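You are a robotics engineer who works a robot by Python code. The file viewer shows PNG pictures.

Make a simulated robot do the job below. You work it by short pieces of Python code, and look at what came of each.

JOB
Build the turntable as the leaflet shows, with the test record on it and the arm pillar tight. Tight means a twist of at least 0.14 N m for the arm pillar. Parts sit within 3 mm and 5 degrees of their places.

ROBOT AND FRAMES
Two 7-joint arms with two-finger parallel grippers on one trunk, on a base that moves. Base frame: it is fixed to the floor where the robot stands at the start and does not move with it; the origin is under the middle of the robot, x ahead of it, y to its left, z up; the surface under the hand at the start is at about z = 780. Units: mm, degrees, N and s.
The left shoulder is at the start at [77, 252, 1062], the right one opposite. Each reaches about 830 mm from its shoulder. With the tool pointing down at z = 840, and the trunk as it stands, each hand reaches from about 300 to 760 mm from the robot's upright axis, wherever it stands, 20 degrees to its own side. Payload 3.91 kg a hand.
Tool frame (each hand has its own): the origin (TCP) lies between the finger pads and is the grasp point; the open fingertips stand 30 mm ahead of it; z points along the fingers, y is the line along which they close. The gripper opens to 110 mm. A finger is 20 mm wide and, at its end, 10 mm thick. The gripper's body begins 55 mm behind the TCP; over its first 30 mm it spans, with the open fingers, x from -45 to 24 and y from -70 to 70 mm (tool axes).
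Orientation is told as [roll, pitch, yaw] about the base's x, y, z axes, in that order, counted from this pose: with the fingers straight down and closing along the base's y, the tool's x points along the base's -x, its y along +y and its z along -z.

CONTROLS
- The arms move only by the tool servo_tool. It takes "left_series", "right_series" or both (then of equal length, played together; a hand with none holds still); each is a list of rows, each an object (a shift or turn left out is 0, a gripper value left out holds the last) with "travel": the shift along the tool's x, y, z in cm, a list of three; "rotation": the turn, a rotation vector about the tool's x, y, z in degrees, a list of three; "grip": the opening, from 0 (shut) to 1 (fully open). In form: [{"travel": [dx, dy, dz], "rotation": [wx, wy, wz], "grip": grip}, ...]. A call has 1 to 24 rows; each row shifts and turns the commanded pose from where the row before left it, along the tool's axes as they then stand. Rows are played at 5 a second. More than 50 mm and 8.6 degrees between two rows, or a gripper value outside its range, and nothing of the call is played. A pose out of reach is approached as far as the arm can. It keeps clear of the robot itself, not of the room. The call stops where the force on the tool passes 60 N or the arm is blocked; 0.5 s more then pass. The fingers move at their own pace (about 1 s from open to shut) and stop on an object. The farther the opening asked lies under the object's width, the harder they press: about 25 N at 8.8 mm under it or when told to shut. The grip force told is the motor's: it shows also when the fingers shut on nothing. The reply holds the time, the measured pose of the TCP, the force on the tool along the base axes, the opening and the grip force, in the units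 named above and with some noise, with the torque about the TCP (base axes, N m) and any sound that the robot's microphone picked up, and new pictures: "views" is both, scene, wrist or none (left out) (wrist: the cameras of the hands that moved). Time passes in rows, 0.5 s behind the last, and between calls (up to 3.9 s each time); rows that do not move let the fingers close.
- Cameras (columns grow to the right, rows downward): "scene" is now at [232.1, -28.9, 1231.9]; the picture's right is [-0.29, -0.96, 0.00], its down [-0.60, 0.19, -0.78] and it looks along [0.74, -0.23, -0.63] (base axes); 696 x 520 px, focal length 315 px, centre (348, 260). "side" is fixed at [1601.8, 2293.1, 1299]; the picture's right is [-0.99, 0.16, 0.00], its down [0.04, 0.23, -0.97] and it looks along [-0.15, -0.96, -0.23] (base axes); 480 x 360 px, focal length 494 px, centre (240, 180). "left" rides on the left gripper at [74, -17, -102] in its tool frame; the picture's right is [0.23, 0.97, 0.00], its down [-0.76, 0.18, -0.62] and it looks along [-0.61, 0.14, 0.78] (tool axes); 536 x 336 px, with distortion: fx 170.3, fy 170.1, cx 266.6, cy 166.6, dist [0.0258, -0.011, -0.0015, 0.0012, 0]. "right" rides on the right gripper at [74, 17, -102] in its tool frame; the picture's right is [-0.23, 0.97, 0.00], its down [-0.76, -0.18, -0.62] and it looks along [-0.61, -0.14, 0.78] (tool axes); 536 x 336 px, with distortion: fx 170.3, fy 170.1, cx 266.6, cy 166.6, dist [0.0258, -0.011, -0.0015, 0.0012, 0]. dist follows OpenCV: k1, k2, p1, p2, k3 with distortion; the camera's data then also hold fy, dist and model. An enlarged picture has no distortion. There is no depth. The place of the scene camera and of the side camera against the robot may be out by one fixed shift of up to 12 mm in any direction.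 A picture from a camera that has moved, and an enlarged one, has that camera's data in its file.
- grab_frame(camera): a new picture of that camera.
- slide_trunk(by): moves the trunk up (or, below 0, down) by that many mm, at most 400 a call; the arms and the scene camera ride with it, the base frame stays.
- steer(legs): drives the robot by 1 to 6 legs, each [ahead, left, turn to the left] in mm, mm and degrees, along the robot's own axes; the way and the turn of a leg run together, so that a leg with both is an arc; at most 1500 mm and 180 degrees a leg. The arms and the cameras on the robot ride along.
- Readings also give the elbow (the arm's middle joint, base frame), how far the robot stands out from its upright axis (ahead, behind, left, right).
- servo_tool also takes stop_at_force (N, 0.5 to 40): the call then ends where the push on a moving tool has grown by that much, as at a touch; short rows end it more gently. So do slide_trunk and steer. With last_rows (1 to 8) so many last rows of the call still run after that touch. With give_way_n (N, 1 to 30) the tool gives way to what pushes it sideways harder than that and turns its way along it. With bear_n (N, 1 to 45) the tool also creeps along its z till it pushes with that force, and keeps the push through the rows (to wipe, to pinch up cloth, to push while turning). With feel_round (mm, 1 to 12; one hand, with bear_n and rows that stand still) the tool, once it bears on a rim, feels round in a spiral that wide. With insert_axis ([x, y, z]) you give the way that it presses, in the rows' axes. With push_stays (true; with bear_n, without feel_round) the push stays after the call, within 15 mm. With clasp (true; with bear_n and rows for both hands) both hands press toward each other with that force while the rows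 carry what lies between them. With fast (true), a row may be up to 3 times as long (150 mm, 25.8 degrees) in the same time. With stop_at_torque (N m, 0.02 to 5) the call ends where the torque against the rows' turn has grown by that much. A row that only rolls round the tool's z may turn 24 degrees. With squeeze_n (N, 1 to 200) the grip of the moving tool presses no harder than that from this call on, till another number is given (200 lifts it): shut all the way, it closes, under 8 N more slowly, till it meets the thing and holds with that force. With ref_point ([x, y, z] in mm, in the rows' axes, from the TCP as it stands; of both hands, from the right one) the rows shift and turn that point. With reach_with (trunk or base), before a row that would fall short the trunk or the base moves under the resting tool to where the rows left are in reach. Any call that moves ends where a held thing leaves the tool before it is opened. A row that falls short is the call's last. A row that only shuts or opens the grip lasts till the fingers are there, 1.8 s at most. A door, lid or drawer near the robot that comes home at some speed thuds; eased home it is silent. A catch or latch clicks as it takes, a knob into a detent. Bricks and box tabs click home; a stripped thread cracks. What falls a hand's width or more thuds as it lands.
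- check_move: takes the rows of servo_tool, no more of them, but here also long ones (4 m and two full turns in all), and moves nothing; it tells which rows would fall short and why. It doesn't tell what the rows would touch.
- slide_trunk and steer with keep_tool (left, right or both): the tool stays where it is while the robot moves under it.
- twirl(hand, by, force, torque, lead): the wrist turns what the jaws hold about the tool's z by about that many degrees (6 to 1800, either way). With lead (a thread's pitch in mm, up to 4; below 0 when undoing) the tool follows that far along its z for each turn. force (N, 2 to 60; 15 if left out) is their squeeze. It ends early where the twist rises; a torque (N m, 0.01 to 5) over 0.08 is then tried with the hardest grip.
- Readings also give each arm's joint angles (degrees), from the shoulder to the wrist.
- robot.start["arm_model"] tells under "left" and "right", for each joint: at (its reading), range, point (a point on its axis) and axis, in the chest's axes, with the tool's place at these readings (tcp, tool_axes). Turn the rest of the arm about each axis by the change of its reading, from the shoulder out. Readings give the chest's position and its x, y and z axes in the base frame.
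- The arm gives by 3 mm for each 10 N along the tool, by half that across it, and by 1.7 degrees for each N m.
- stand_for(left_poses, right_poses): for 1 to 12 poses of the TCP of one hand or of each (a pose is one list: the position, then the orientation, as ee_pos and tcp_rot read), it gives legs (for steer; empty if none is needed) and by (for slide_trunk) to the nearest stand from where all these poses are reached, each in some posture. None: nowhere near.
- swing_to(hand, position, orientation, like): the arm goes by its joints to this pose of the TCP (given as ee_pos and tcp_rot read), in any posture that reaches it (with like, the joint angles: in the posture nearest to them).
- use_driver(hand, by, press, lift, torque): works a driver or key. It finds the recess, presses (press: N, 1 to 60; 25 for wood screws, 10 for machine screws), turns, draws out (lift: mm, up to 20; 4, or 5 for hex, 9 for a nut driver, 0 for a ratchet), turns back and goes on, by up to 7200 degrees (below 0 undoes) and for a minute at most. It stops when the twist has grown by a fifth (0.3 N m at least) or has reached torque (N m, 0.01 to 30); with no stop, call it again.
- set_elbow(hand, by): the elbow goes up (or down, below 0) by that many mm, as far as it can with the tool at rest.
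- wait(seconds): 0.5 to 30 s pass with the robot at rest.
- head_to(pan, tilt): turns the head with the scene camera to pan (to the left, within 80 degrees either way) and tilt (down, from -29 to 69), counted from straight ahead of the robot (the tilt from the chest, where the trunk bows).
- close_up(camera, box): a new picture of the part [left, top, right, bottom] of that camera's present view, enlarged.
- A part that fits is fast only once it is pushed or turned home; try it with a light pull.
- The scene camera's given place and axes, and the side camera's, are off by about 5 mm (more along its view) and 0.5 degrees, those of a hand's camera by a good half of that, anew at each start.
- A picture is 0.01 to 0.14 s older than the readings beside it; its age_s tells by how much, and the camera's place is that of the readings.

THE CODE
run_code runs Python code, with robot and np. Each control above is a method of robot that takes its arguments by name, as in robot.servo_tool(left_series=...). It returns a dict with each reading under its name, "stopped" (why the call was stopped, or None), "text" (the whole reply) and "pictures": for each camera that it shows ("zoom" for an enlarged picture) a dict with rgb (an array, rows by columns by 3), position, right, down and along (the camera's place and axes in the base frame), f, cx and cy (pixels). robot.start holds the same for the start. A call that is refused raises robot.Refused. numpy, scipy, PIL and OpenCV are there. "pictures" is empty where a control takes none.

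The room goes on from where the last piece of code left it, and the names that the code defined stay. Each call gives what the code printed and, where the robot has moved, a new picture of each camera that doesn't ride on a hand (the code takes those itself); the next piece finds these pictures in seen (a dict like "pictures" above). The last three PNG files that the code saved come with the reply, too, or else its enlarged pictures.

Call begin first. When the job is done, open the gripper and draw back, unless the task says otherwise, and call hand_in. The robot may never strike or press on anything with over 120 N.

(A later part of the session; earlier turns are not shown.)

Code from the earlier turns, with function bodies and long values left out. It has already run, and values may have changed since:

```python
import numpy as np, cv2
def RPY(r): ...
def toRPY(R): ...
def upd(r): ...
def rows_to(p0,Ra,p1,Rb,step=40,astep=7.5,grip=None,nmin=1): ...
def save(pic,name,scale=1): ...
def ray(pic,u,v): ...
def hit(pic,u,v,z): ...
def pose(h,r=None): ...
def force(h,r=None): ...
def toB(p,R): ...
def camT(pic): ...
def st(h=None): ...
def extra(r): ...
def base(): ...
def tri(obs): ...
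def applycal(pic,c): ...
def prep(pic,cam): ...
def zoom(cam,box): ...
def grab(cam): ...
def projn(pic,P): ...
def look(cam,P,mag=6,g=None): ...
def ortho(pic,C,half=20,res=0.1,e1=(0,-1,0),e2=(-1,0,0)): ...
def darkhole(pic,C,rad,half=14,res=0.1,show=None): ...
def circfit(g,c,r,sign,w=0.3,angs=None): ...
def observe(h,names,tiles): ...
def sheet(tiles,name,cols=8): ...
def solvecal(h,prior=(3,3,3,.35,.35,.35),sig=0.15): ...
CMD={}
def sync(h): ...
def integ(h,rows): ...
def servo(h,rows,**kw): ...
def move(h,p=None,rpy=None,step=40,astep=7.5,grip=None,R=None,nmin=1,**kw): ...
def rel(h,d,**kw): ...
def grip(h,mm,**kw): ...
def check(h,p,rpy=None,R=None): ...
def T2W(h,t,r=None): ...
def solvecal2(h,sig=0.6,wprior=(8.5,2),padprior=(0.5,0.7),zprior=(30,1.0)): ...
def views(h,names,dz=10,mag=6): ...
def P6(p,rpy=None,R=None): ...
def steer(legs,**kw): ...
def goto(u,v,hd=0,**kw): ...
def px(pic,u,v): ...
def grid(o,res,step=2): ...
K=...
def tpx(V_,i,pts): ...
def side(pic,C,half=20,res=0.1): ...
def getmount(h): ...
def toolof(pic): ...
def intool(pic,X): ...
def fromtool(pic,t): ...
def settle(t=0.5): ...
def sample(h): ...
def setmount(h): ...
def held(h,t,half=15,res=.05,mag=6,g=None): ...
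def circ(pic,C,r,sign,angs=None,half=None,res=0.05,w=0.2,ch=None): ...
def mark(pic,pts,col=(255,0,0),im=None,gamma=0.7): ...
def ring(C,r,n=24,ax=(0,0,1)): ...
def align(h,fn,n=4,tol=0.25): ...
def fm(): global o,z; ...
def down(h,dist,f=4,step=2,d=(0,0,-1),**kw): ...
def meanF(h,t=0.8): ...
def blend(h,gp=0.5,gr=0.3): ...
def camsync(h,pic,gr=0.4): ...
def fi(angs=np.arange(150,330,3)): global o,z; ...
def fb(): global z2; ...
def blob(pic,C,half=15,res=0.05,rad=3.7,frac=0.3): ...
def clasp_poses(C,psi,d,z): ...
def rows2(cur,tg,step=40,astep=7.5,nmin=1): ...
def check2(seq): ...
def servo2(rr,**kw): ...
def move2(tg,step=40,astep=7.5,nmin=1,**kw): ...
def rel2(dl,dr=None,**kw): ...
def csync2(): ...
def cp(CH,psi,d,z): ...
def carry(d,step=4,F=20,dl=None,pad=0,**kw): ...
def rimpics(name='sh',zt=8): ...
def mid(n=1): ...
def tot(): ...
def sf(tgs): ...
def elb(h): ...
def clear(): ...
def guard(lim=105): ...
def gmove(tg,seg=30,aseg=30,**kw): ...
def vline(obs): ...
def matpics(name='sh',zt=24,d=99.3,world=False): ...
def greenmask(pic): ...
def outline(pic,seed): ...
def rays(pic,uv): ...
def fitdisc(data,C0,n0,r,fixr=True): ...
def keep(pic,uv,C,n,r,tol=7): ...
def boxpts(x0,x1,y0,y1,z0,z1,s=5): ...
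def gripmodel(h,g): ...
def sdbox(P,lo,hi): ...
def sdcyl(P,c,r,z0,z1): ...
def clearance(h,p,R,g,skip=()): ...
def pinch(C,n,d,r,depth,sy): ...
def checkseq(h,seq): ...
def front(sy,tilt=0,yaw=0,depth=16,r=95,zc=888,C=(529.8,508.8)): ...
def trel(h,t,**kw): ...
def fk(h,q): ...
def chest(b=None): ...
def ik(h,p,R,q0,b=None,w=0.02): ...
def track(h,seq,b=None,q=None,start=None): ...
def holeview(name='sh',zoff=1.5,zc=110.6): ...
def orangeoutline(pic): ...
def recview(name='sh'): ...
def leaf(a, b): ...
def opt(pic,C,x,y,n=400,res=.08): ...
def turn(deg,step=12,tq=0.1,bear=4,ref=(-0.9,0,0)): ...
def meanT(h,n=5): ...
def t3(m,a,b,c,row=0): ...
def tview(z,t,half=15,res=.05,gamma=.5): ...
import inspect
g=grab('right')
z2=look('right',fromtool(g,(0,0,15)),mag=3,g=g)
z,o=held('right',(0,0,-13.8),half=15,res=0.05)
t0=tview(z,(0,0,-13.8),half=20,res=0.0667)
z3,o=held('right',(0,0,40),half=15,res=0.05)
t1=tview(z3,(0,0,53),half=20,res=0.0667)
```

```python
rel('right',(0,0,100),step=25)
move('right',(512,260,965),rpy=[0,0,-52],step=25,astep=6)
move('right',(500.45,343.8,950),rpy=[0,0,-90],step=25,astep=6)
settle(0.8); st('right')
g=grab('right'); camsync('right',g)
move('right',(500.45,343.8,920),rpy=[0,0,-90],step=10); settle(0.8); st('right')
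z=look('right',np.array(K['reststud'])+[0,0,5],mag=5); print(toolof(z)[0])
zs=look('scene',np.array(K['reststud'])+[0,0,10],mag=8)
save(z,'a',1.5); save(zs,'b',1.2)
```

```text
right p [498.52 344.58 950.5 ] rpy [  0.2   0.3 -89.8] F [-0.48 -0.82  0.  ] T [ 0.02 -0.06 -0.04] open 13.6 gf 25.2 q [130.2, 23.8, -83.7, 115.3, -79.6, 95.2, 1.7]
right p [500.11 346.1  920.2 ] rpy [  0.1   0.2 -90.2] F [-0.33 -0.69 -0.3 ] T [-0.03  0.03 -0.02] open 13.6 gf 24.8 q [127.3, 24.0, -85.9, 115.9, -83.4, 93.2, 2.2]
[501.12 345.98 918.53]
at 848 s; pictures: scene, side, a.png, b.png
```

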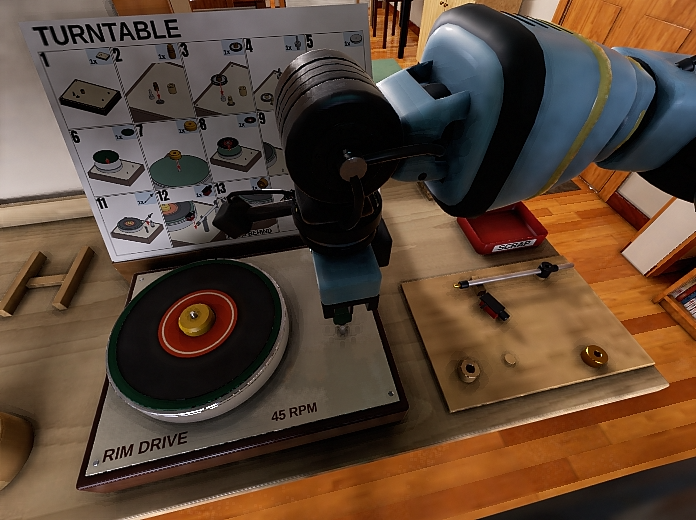

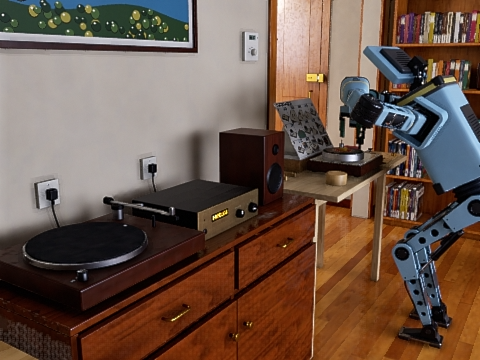

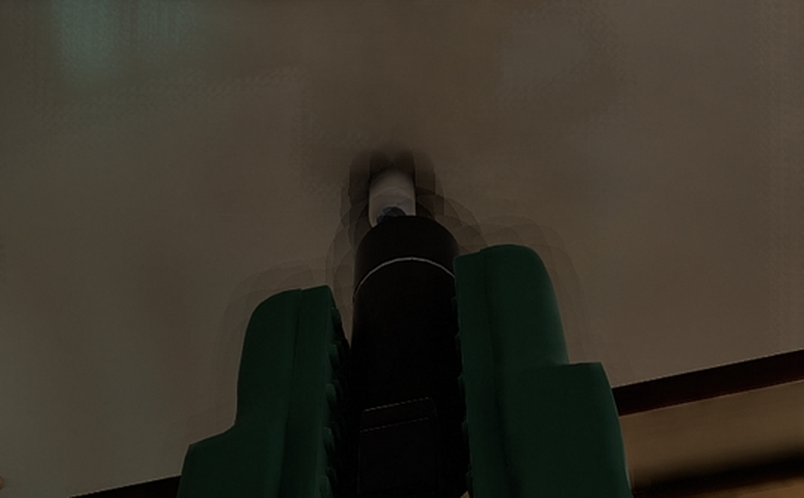

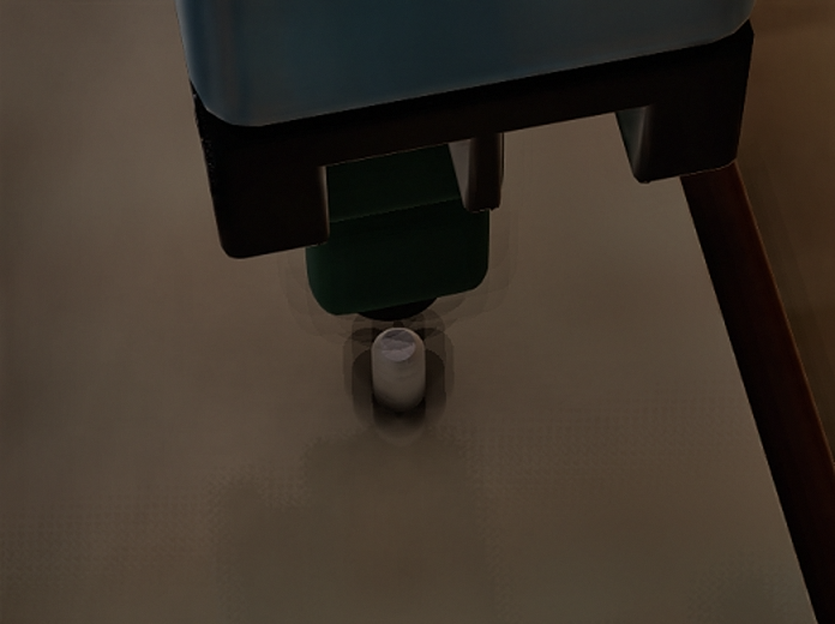

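```python
S=np.array(K['reststud'])
def gam(o,g=0.5): 
    o=o.astype(float); o=o/np.percentile(o,99.5); return (255*np.clip(o,0,1)**g).astype(np.uint8)
z=look('right',S+[0,0,3],mag=6); pT,RT=toolof(z)
ts=intool(z,S); print('stud top in tool',ts)
a=grid(gam(ortho(z,S,12,0.05,e1=(0,-1,0),e2=(-1,0,0))),0.05,1)
b=grid(gam(ortho(z,[S[0],S[1],838.5],12,0.05)),0.05,1)
zs=look('scene',S+[0,0,5],mag=10)
c=grid(gam(ortho(zs,S,12,0.05)),0.05,1)
d=grid(gam(ortho(zs,[S[0],S[1],pT[2]-53],12,0.05)),0.05,1)
e=grid(gam(ortho(z,[S[0],S[1],pT[2]-53],12,0.05)),0.05,1)
f=grid(gam(ortho(zs,[S[0],S[1],838.5],12,0.05)),0.05,1)
sheet([a,b,e,c,f,d],'a',3)
```

```text
stud top in tool [-2.5  -0.74 65.77]
at 848 s; pictures: a.png
```

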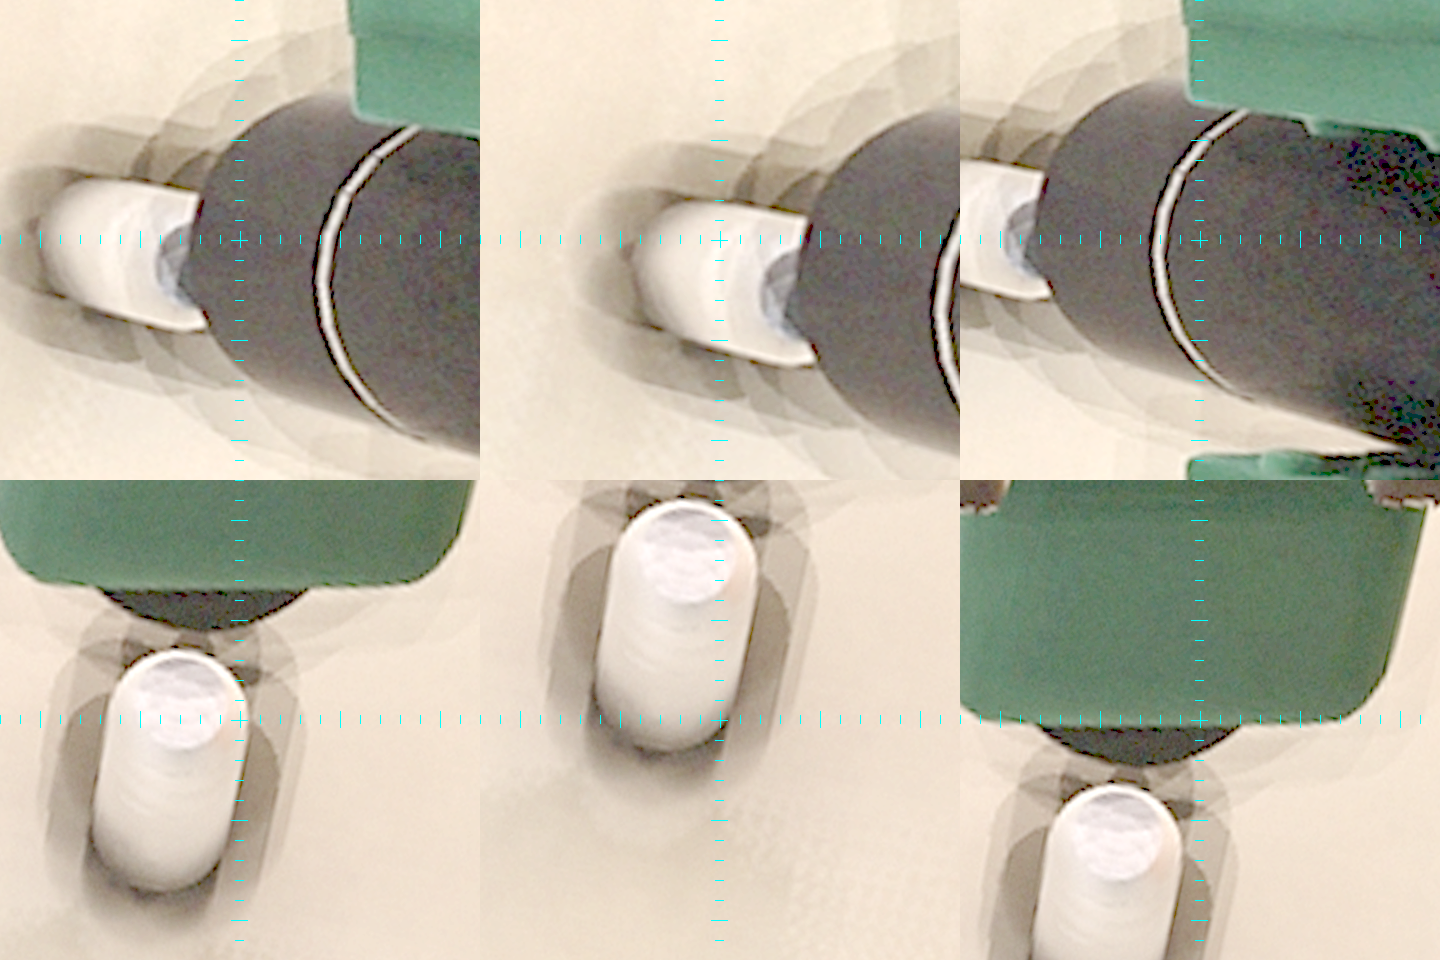

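```python
CMD['right']=(toolof(z)[0].copy(),CMD['right'][1])
rel('right',(-1.8,-0.1,-10),step=3); settle(0.8); st('right')
def chk_rest():
    z=look('right',S+[0,0,3],mag=6); pT,RT=toolof(z); print(pT)
    zs=look('scene',S+[0,0,5],mag=10)
    T=[]
    for pic in (z,zs):
        for zz in (S[2],838.5,pT[2]-51):
            T.append(grid(gam(ortho(pic,[S[0],S[1],zz],12,0.05)),0.05,1))
    sheet(T,'a',3)
chk_rest()
```

```text
Traceback (most recent call last):
  File "code18", line 25, in rel
    def rel(h,d,**kw): return move(h,CMD[h][0]+np.array(d,float),**kw)
                              ~~~~^^^^^^^^^^^^^^^^^^^^^^^^^^^^^^^^^^^^
  File "code18", line 24, in move
    return servo(h,rows_to(p0,Ra,p1,Rb,step,astep,grip,nmin),**kw)
  File "code18", line 13, in servo
    r=upd(robot.servo_tool(**{h+'_series':rows[i:i+24]},**kw)); extra(r); integ(h,rows[i:i+24])
  File "code2", line 8, in upd
    if 'left_ee_pos' in r: S['last']=r
                           ~^^^^^^^^
IndexError: only integers, slices (`:`), ellipsis (`...`), numpy.newaxis (`None`) and integer or boolean arrays are valid indices
at 849 s; pictures: scene, side
```

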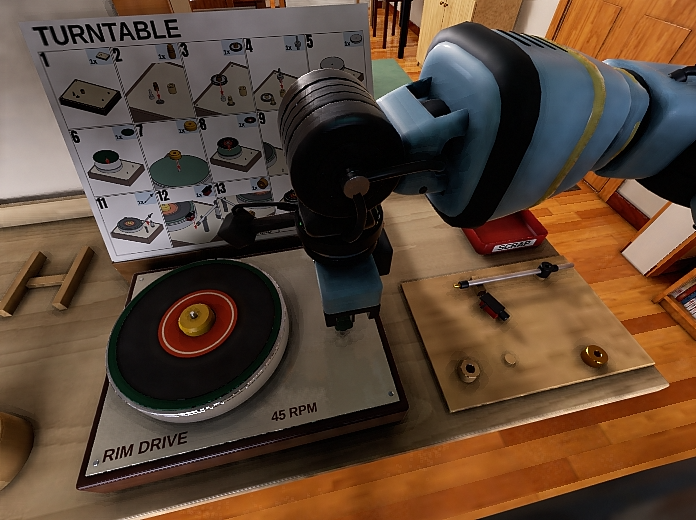

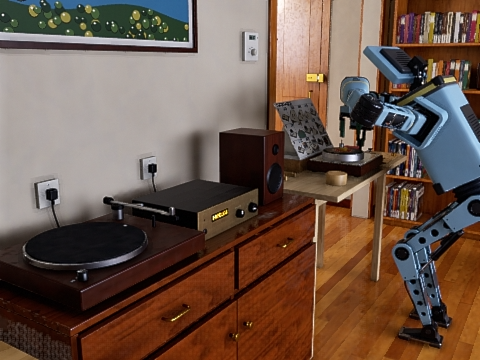

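```python
import types,re
SS=np.array(K['reststud'])
used=set()
for n,fn in list(globals().items()):
    if isinstance(fn,types.FunctionType):
        try: src=inspect.getsource(fn)
        except: continue
        for m in re.findall(r"\bS\[[^\]]*\]|\bS\.\w+\([^)]*\)",src): used.add((n,m))
print(sorted(used))
gl=set()
def names(co):
    s=set(co.co_names)
    for k in co.co_consts:
        if isinstance(k,types.CodeType): s|=names(k)
    return s
for n,fn in list(globals().items()):
    if isinstance(fn,types.FunctionType) and fn.__globals__ is globals():
        for x in names(fn.__code__):
            if x in globals() and not isinstance(globals()[x],(types.FunctionType,types.ModuleType)): gl.add(x)
print(sorted(gl))
```

```text
[('base', "S['last']"), ('chest', "S['last']"), ('elb', "S['last']"), ('force', "S['last']"), ('pose', "S['last']"), ('st', "S['last']"), ('track', "S['last']"), ('upd', "S['last']")]
['A', 'AM', 'BOXHI', 'BOXLO', 'CAL', 'CMD', 'DA', 'FING', 'FP', 'G', 'HP', 'K', 'KEYS', 'LM', 'M', 'MOUNT', 'MS', 'MTH', 'OBS', 'OBST', 'OFF', 'PO', 'PSI', 'R0', 'RC', 'Rot', 'S', 'SPH', 'SPL', 'T', 'V', 'Z', 'o', 'r_', 'robot', 'x', 'z', 'z2']
at 849 s; pictures: none, as the robot has not moved
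```

```python
S={}
settle(0.6); st('right')
def chk_rest():
    zr=look('right',SS+[0,0,3],mag=6); pT,RT=toolof(zr); print(pT)
    zs=look('scene',SS+[0,0,5],mag=10)
    TT=[]
    for pic in (zr,zs):
        for zz in (SS[2],838.5,pT[2]-51):
            TT.append(grid(gam(ortho(pic,[SS[0],SS[1],zz],12,0.05)),0.05,1))
    sheet(TT,'a',3); return zr
zr=chk_rest()
CMD['right']=(toolof(zr)[0].copy(),CMD['right'][1])
```

```text
right p [496.58 344.22 909.5 ] rpy [  0.1   0.2 -90.2] F [-0.08 -0.07 -0.9 ] T [0. 0. 0.] open 13.6 gf 25.0 q [126.4, 24.2, -86.6, 116.8, -84.6, 92.6, 2.7]
[498.99 344.41 910.39]
at 850 s; pictures: scene, side, a.png
```

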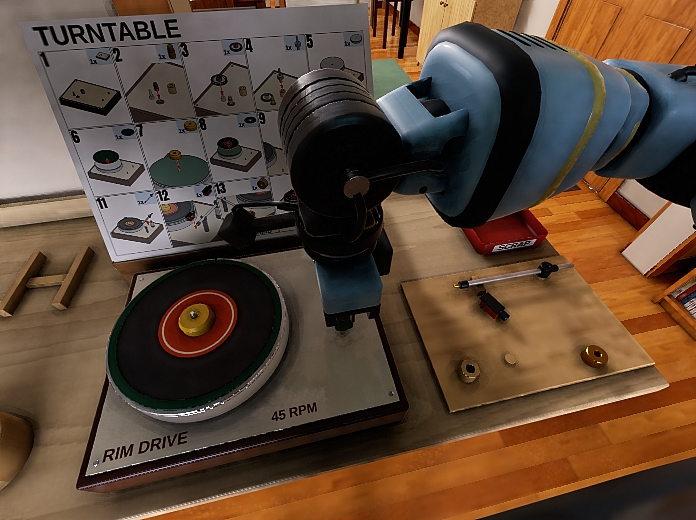

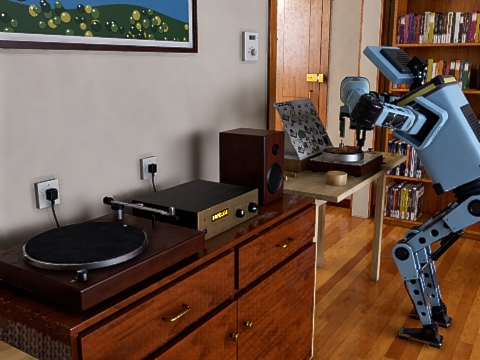

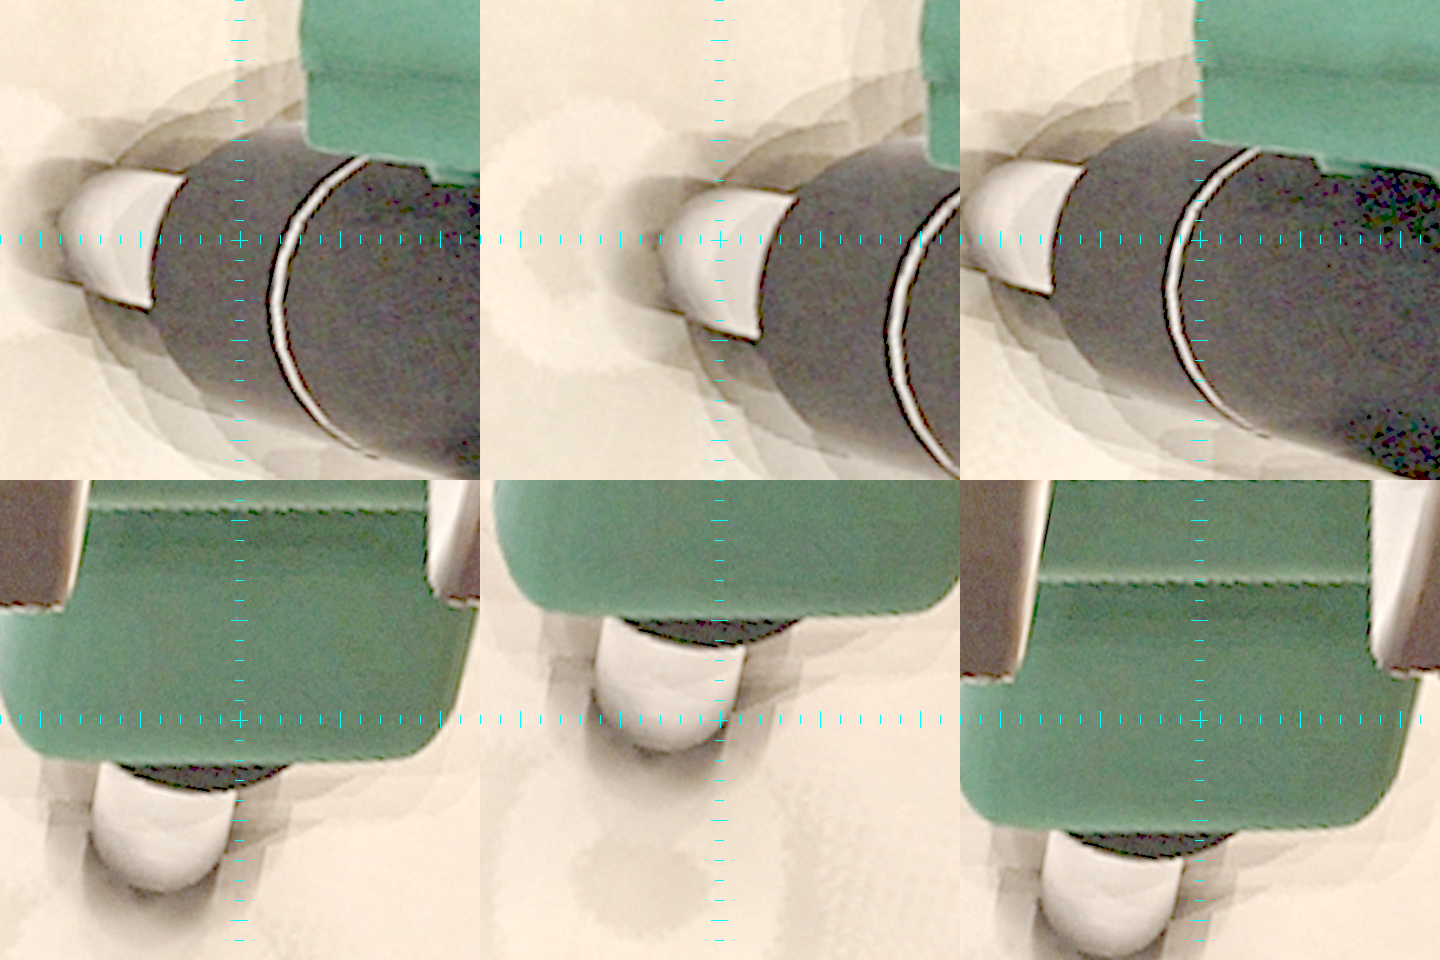

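```python
rel('right',(0.4,0.3,-2),step=2)
r=down('right',22,f=5,step=1.5); settle(0.6); st('right')
zr=chk_rest()
```

```text
>> heard: snap
  >> stopped in row 13 (right hand): the force on the tool changed by as much as was asked; the commanded pose now lies on the row's line, as far along as the tool got
stopped: stopped in row 13 (right hand): the force on the tool changed by as much as was asked; the commanded pose now lies on the row's line, as far along as the tool got
right p [497.97 345.82 892.2 ] rpy [ -0.1   0.  -90. ] F [ 0.24 -0.58  0.  ] T [-0.09 -0.    0.01] open 13.6 gf 25.0 q [124.7, 24.0, -88.0, 116.9, -86.9, 91.6, 2.7]
STOPPED: stopped in row 13 (right hand): the force on the tool changed by as much as was asked; the commanded pose now lies on the row's line, as far along as the tool got
right p [498.03 345.75 892.2 ] rpy [ -0.1   0.1 -90. ] F [-0.11  0.43  0.3 ] T [-0.09  0.03  0.04] open 13.6 gf 25.1 q [124.7, 24.1, -88.0, 116.9, -86.9, 91.6, 2.7]
[499.45 344.97 891.94]
at 854 s; pictures: scene, side, a.png
```

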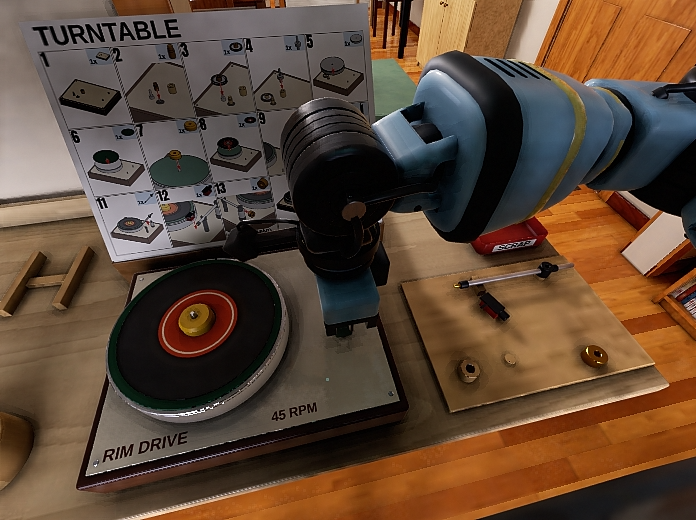

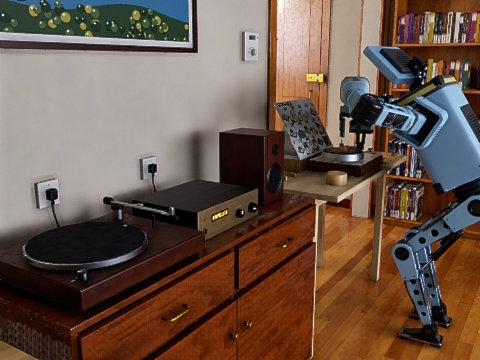

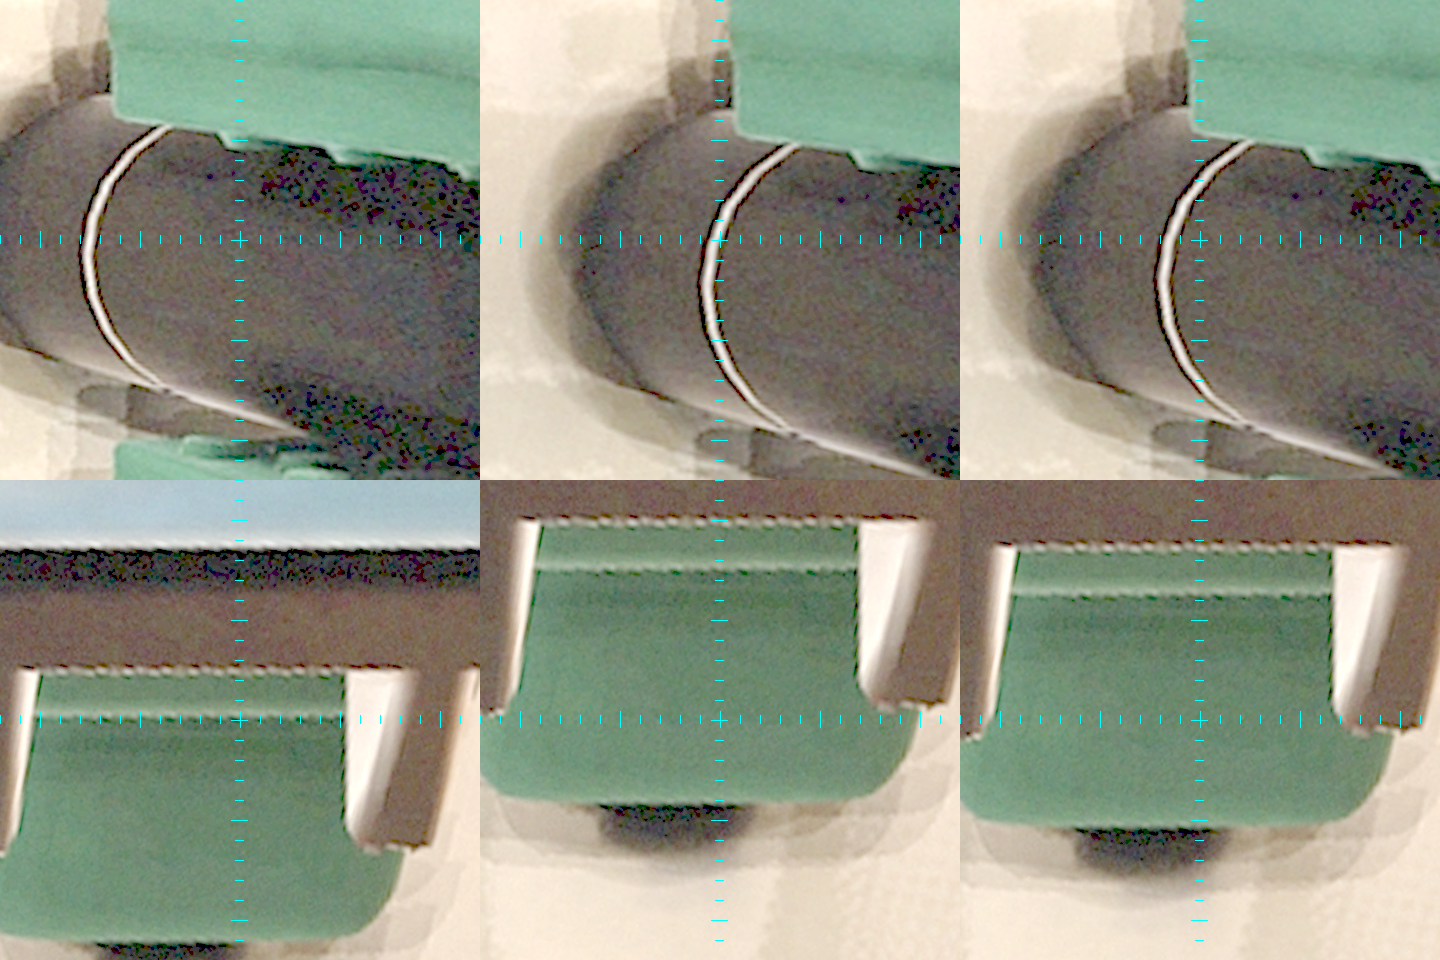

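```python
r=down('right',4,f=6,step=1); settle(0.6); st('right')
zlow=pose('right')[0][2]
r=down('right',3,f=2,step=0.7,d=(0,0,1)); settle(0.6); st('right')
```

```text
>> stopped in row 4 (right hand): the force on the tool changed by as much as was asked; the commanded pose now lies on the row's line, as far along as the tool got
stopped: stopped in row 4 (right hand): the force on the tool changed by as much as was asked; the commanded pose now lies on the row's line, as far along as the tool got
right p [497.96 345.68 892.2 ] rpy [  0.    0.1 -90. ] F [0.74 0.51 1.  ] T [-0.04  0.02 -0.02] open 13.6 gf 24.8 q [124.6, 24.1, -88.0, 116.9, -87.0, 91.6, 2.7]
STOPPED: stopped in row 4 (right hand): the force on the tool changed by as much as was asked; the commanded pose now lies on the row's line, as far along as the tool got
right p [497.96 345.68 892.2 ] rpy [  0.    0.1 -90.1] F [ 0.28  0.9  -0.1 ] T [-0.03  0.01 -0.03] open 13.6 gf 25.6 q [124.6, 24.1, -88.0, 117.0, -87.0, 91.6, 2.7]
  >> stopped in row 3 (right hand): the force on the tool changed by as much as was asked; the commanded pose now lies on the row's line, as far along as the tool got
stopped: stopped in row 3 (right hand): the force on the tool changed by as much as was asked; the commanded pose now lies on the row's line, as far along as the tool got
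right p [497.96 345.68 892.2 ] rpy [  0.    0.1 -90.1] F [ 0.51 -0.89 -0.2 ] T [-0.02  0.04  0.02] open 13.6 gf 24.8 q [124.6, 24.1, -87.9, 116.9, -87.0, 91.6, 2.7]
STOPPED: stopped in row 3 (right hand): the force on the tool changed by as much as was asked; the commanded pose now lies on the row's line, as far along as the tool got
right p [497.96 345.68 892.2 ] rpy [  0.    0.1 -90.1] F [0.53 0.46 0.9 ] T [-0.03  0.02 -0.01] open 13.6 gf 25.1 q [124.6, 24.1, -87.9, 117.0, -87.0, 91.6, 2.7]
at 858 s; pictures: scene, side
```

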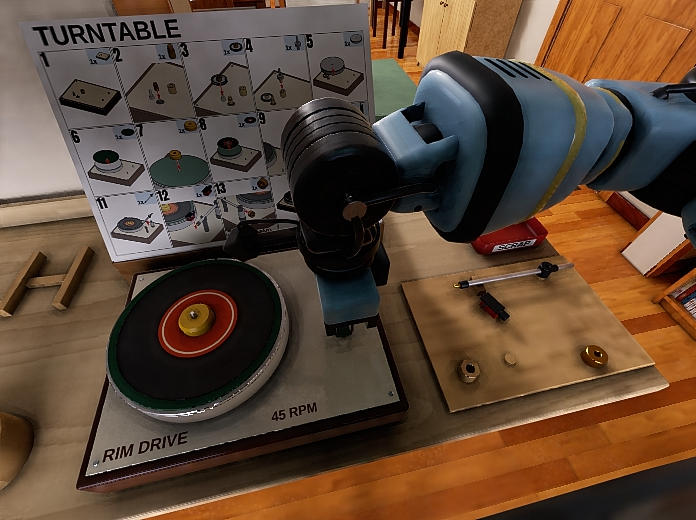

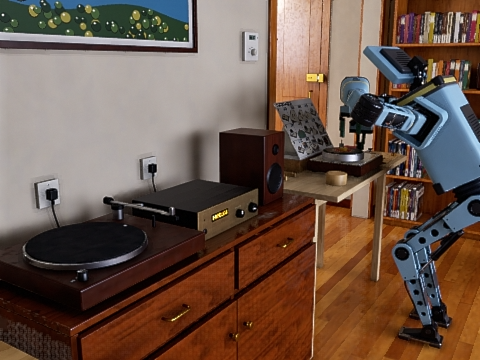

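```python
grip('right',32); settle(0.5); st('right')
rel('right',(0,0,55),step=10); settle(0.8); st('right')
zr=look('right',[500,344.5,904],mag=6); pT,RT=toolof(zr); print(pT)
o1=grid(gam(ortho(zr,[499.7,344.5,904],15,0.05)),0.05,1)
camsync('right',zr)
rel('right',(0,0,40),step=20)
move('right',(520,230,990),rpy=[0,0,-60],step=30,astep=6)
move('right',(540,100,960),rpy=[0,0,-20],step=30,astep=6)
settle(0.8); st('right')
zs=look('scene',[550,344,890],mag=5)
zl=zoom('scene',[90,100,390,260])
save(o1,'a'); save(zs,'b',1.3); save(zl,'c',2)
```

```text
right p [497.96 345.68 892.2 ] rpy [  0.    0.1 -90.1] F [-1.41  0.1   0.2 ] T [0.02 0.01 0.  ] open 31.5 gf 0.0 q [124.6, 24.1, -87.9, 116.9, -87.0, 91.6, 2.7]
right p [498.98 344.05 947.5 ] rpy [  0.    0.1 -90.2] F [-0.01 -0.14  0.4 ] T [-0.03  0.02 -0.02] open 31.5 gf 0.2 q [129.3, 23.8, -82.9, 115.2, -80.2, 96.0, 2.2]
[498.67 344.35 948.23]
right p [539.83 102.1  960.5 ] rpy [ -0.1   0.1 -19.9] F [-0.12  0.29  0.1 ] T [-0.02  0.02 -0.01] open 31.5 gf 0.0 q [124.9, 60.8, -76.7, 116.8, -81.6, 103.4, -103.3]
at 866 s; pictures: scene, side, a.png, b.png, c.png
```

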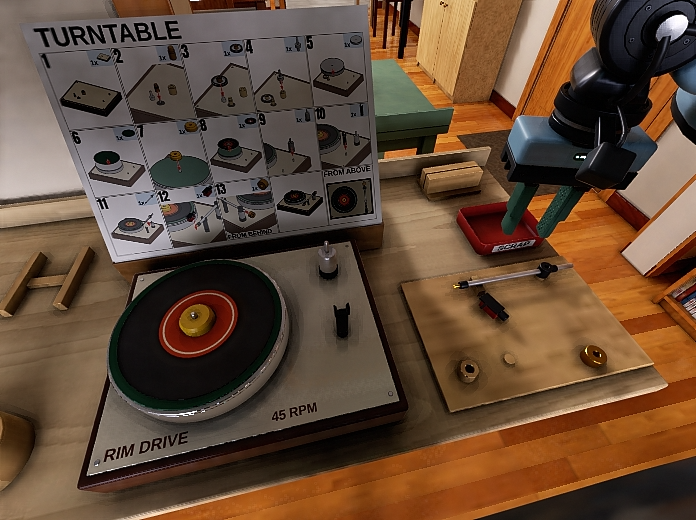

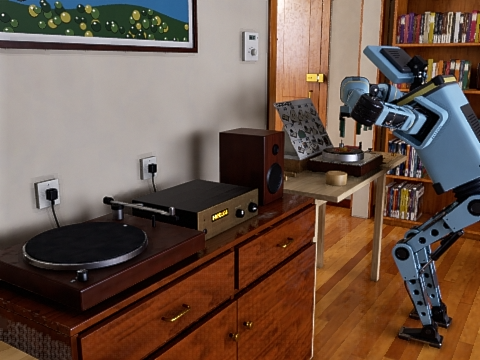

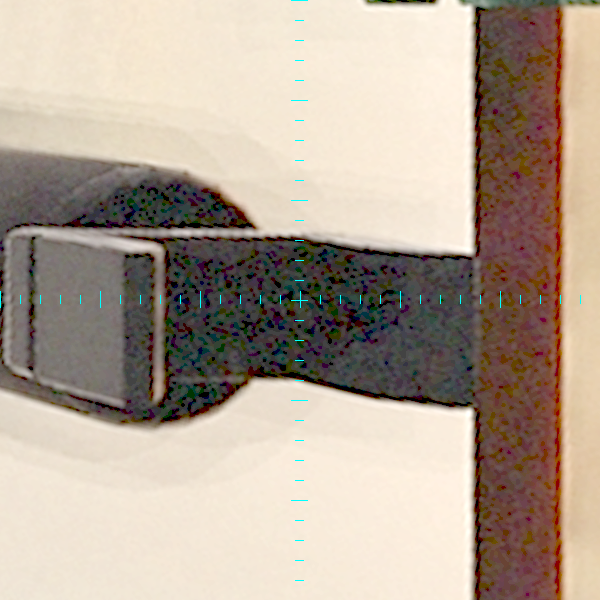

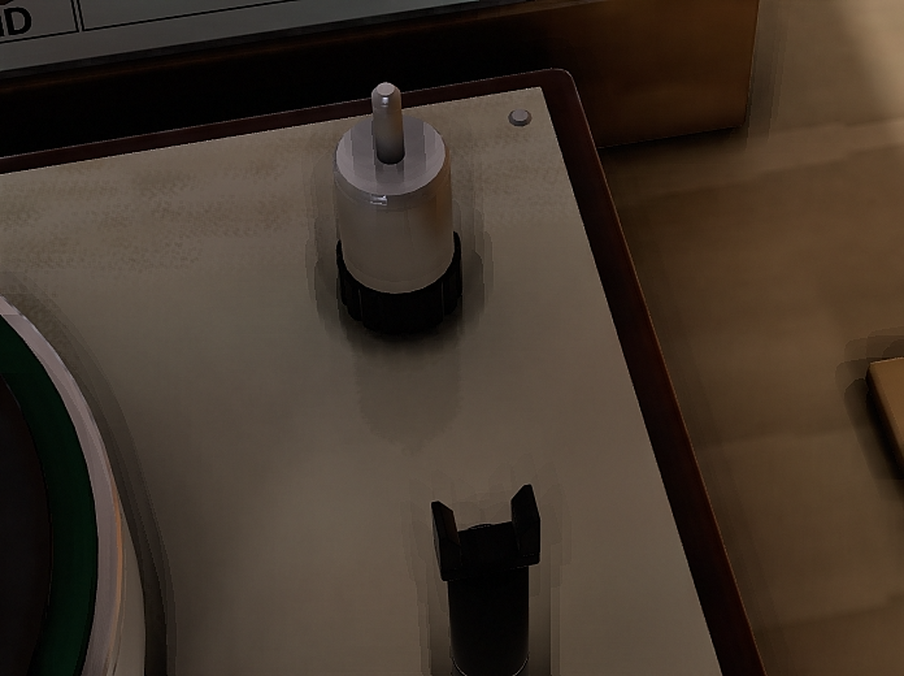

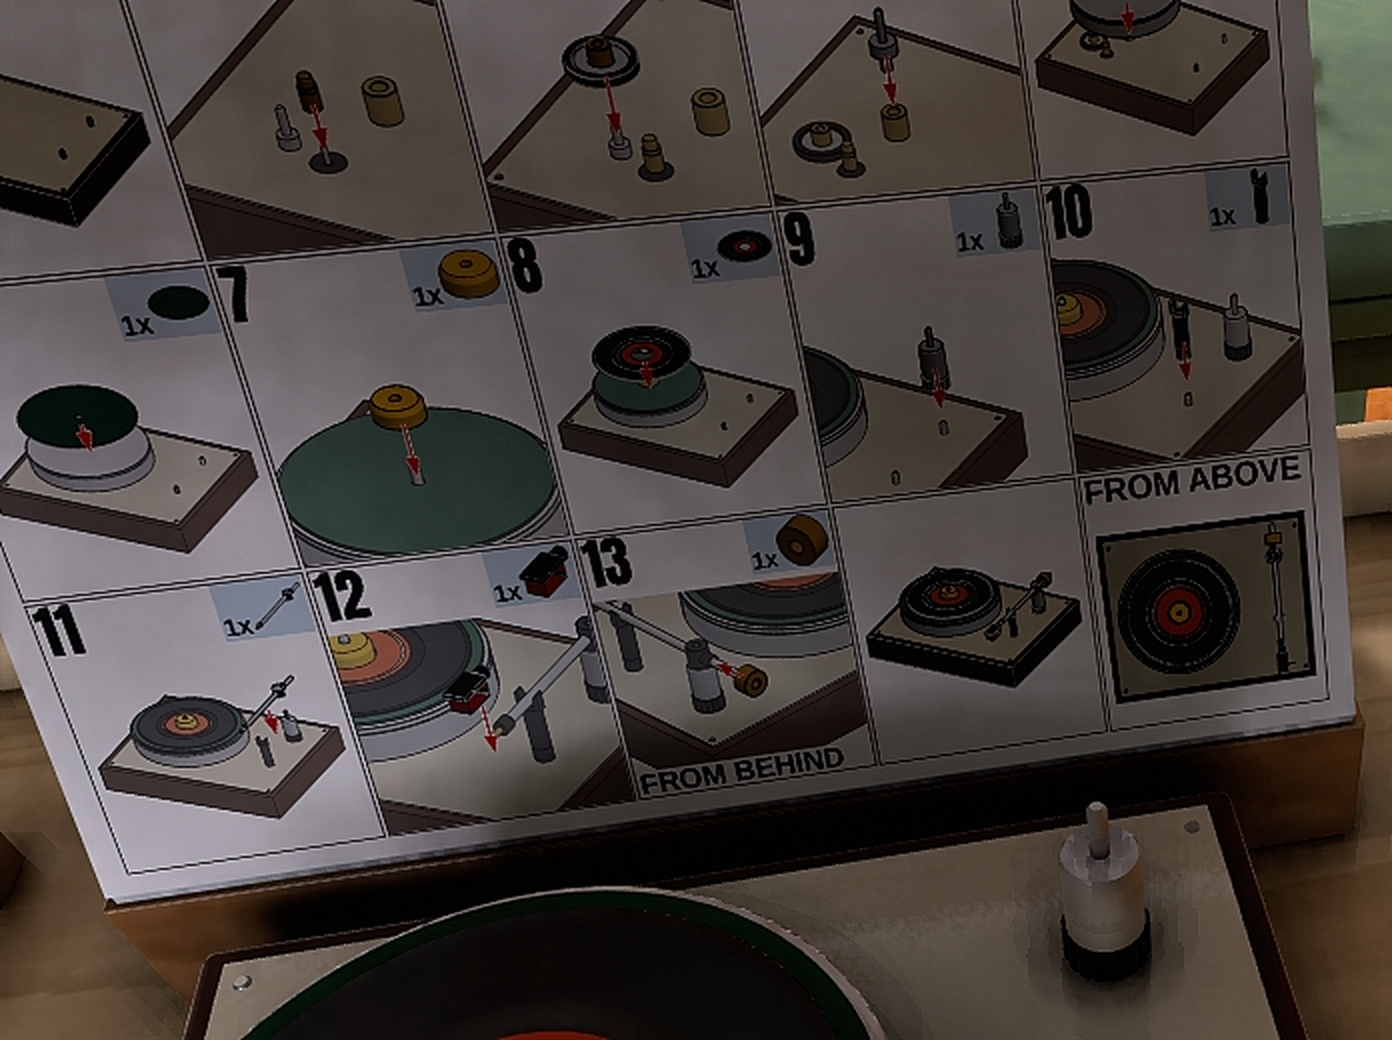

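```python
HB=np.array([552,-0.5,815.])
PV=[]
for p_,yaw in [((570,20,900),0),((552,-10,895),-45),((552,-15,890),-90),((552,-10,895),-135),((540,0,900),-175)]:
    move('right',p_,rpy=[0,0,yaw],step=30,astep=7); settle(0.7)
    g_=grab('right'); camsync('right',g_)
    PV.append(look('right',HB,mag=6,g=g_))
st('right')
sheet([cv2.resize(gam(q['rgb'],0.6),(536,336),interpolation=cv2.INTER_AREA) for q in PV],'a',3)
print(PV[0]['rgb'].shape)
```

```text
right p [539.82  -0.46 900.1 ] rpy [  -0.2   -0.1 -174.9] F [ 0.18 -0.51 -0.3 ] T [-0.   -0.01  0.  ] open 31.5 gf 0.0 q [116.1, 74.5, -77.5, 113.4, -88.7, 96.6, 33.3]
(332, 536, 3)
at 878 s; pictures: scene, side, a.png
```

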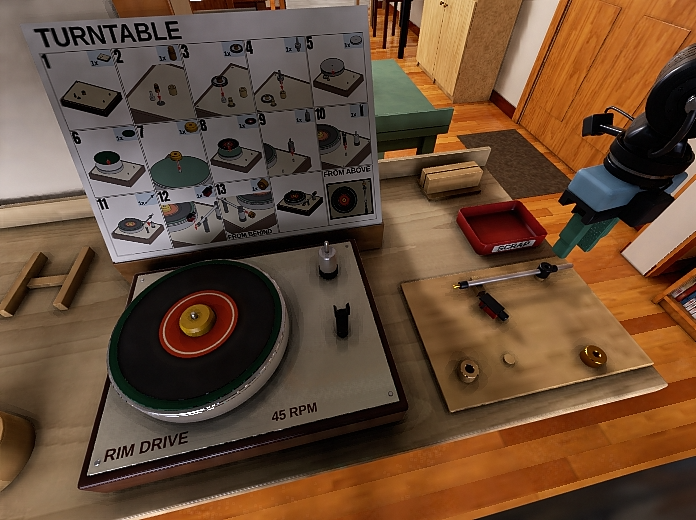

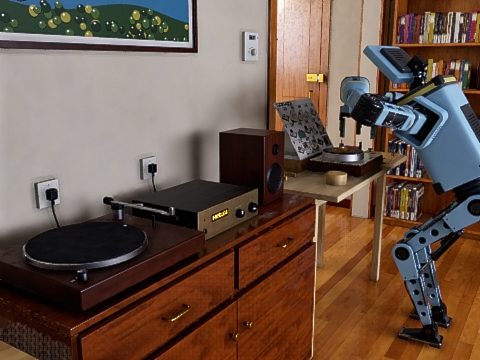

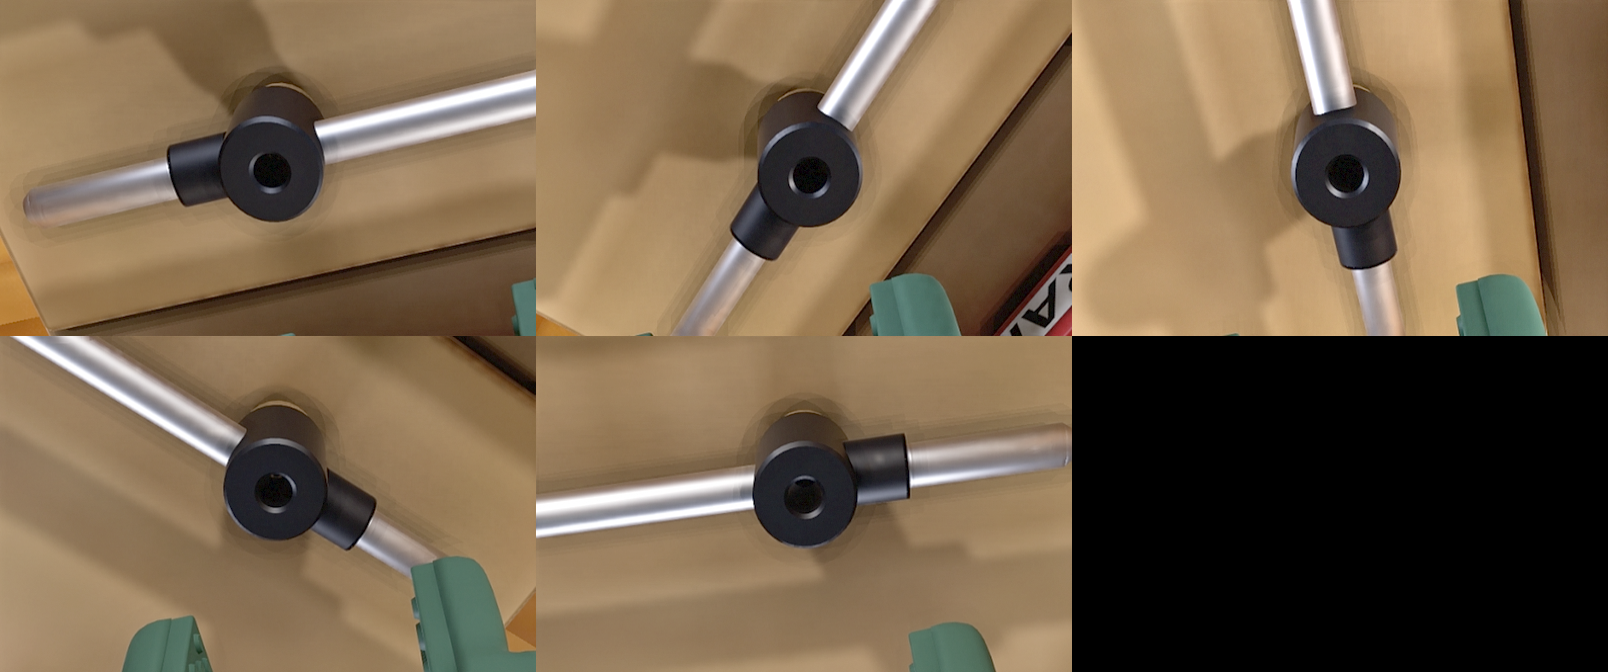

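```python
HT,err=tri([px(PV[0],270,170.5),px(PV[1],274,174.5),px(PV[2],275,174),px(PV[3],274.5,155),px(PV[4],268,160)]); print(HT,err)
TT=[]
for q in (PV[0],PV[4],PV[2]):
    TT.append(grid(gam(ortho(q,HT,24,0.09)),0.09,2))
for q in (PV[0],PV[4],PV[2]):
    TT.append(grid(gam(side(q,HT+[0,0,-12],24,0.09)),0.09,2))
sheet(TT,'a',3)
```

```text
[553.27  -0.97 814.57] [0.53, 0.06, 1.24, 0.78, 0.27]
at 878 s; pictures: a.png
```

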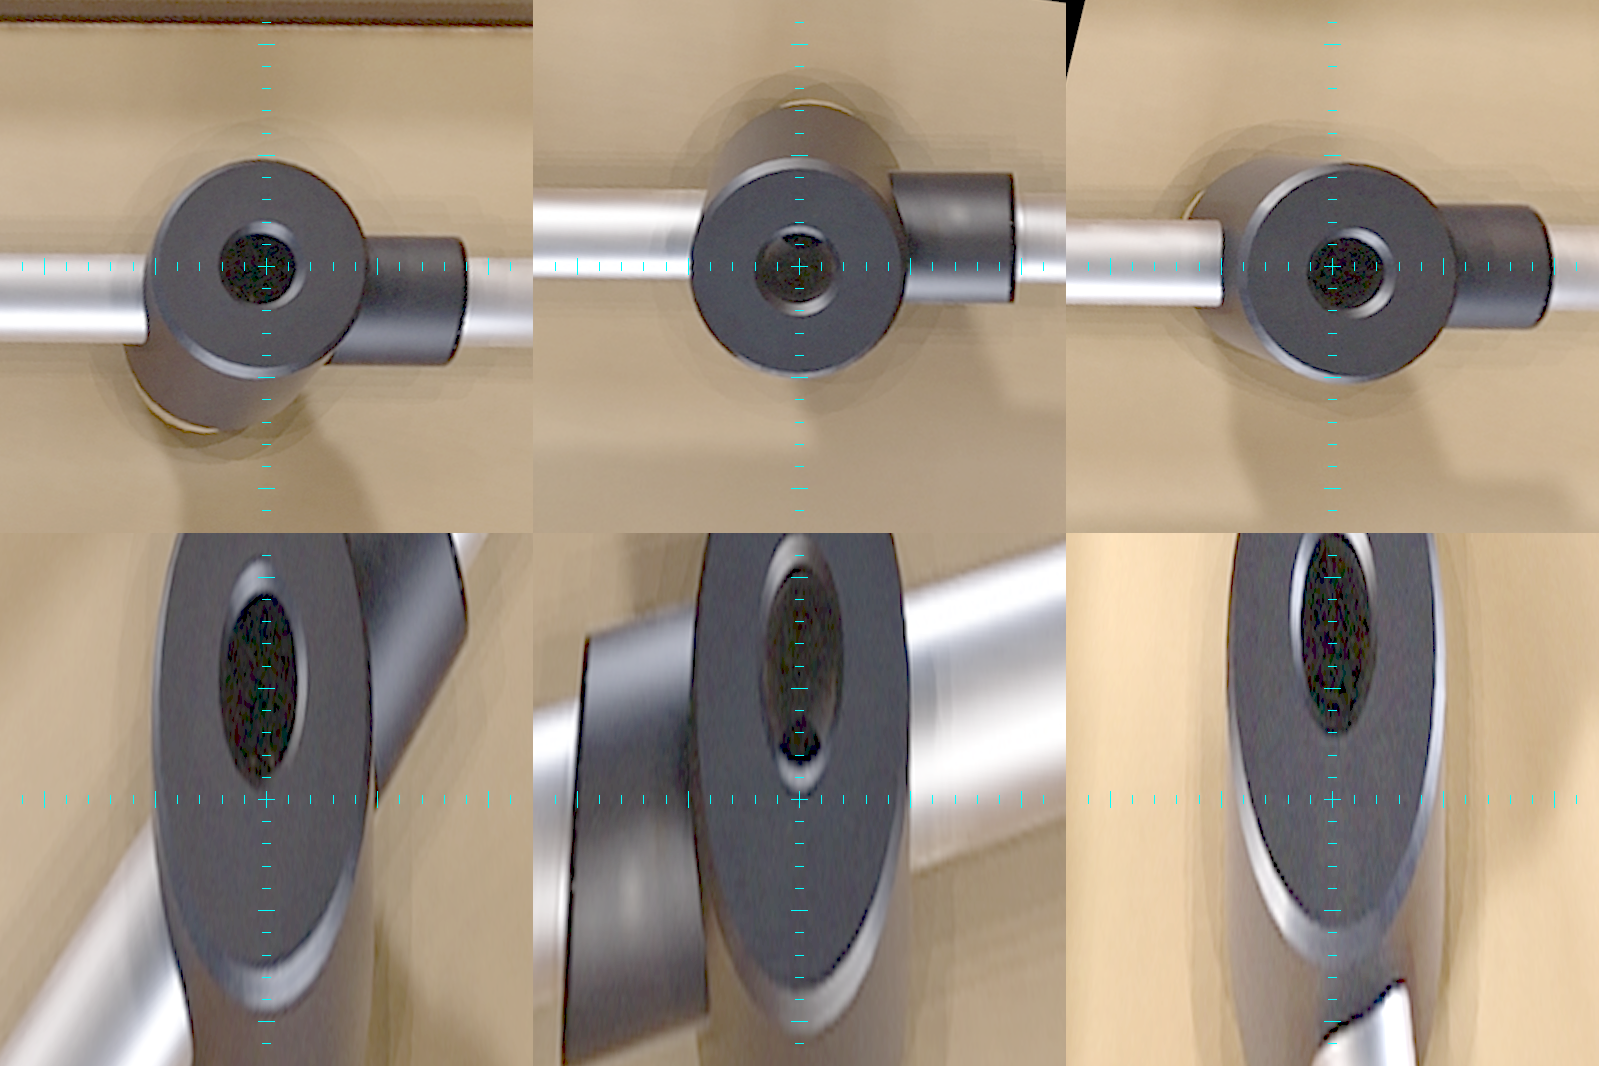

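```python
K['hubtop']=HT
move('right',(548,-1,895),rpy=[0,0,-133],step=30,astep=7,grip=34/110)
move('right',(HT[0],HT[1],880),rpy=[0,0,-90.7],step=30,astep=7); settle(0.7)
g_=grab('right'); camsync('right',g_)
move('right',(HT[0],HT[1],855),rpy=[0,0,-90.7],step=8); settle(0.7); st('right')
def chk_hub(zt=814.6):
    g_=grab('right'); pT,RT=toolof(g_); tz=pT[2]-zt; print(pT,tz)
    zq=look('right',fromtool(g_,(0,0,tz)),mag=5,g=g_)
    a_=tview(zq,(0,0,tz),half=20,res=0.0667)
    zq2=look('right',fromtool(g_,(110,0,tz+7.8)),mag=3,g=g_)
    b_=tview(zq2,(110,0,tz+7.8),half=50,res=0.1667)
    sheet([a_,b_],'a',2); return zq
zq=chk_hub()
```

```text
right p [552.4    1.07 854.7 ] rpy [  0.2  -0.  -90.7] F [ 0.13 -0.15 -0.5 ] T [0.01 0.01 0.01] open 33.8 gf 0.1 q [114.0, 73.1, -82.3, 111.2, -92.6, 90.3, -51.7]
[552.25  -0.99 855.7 ] 41.095735313630485
at 884 s; pictures: scene, side, a.png
```

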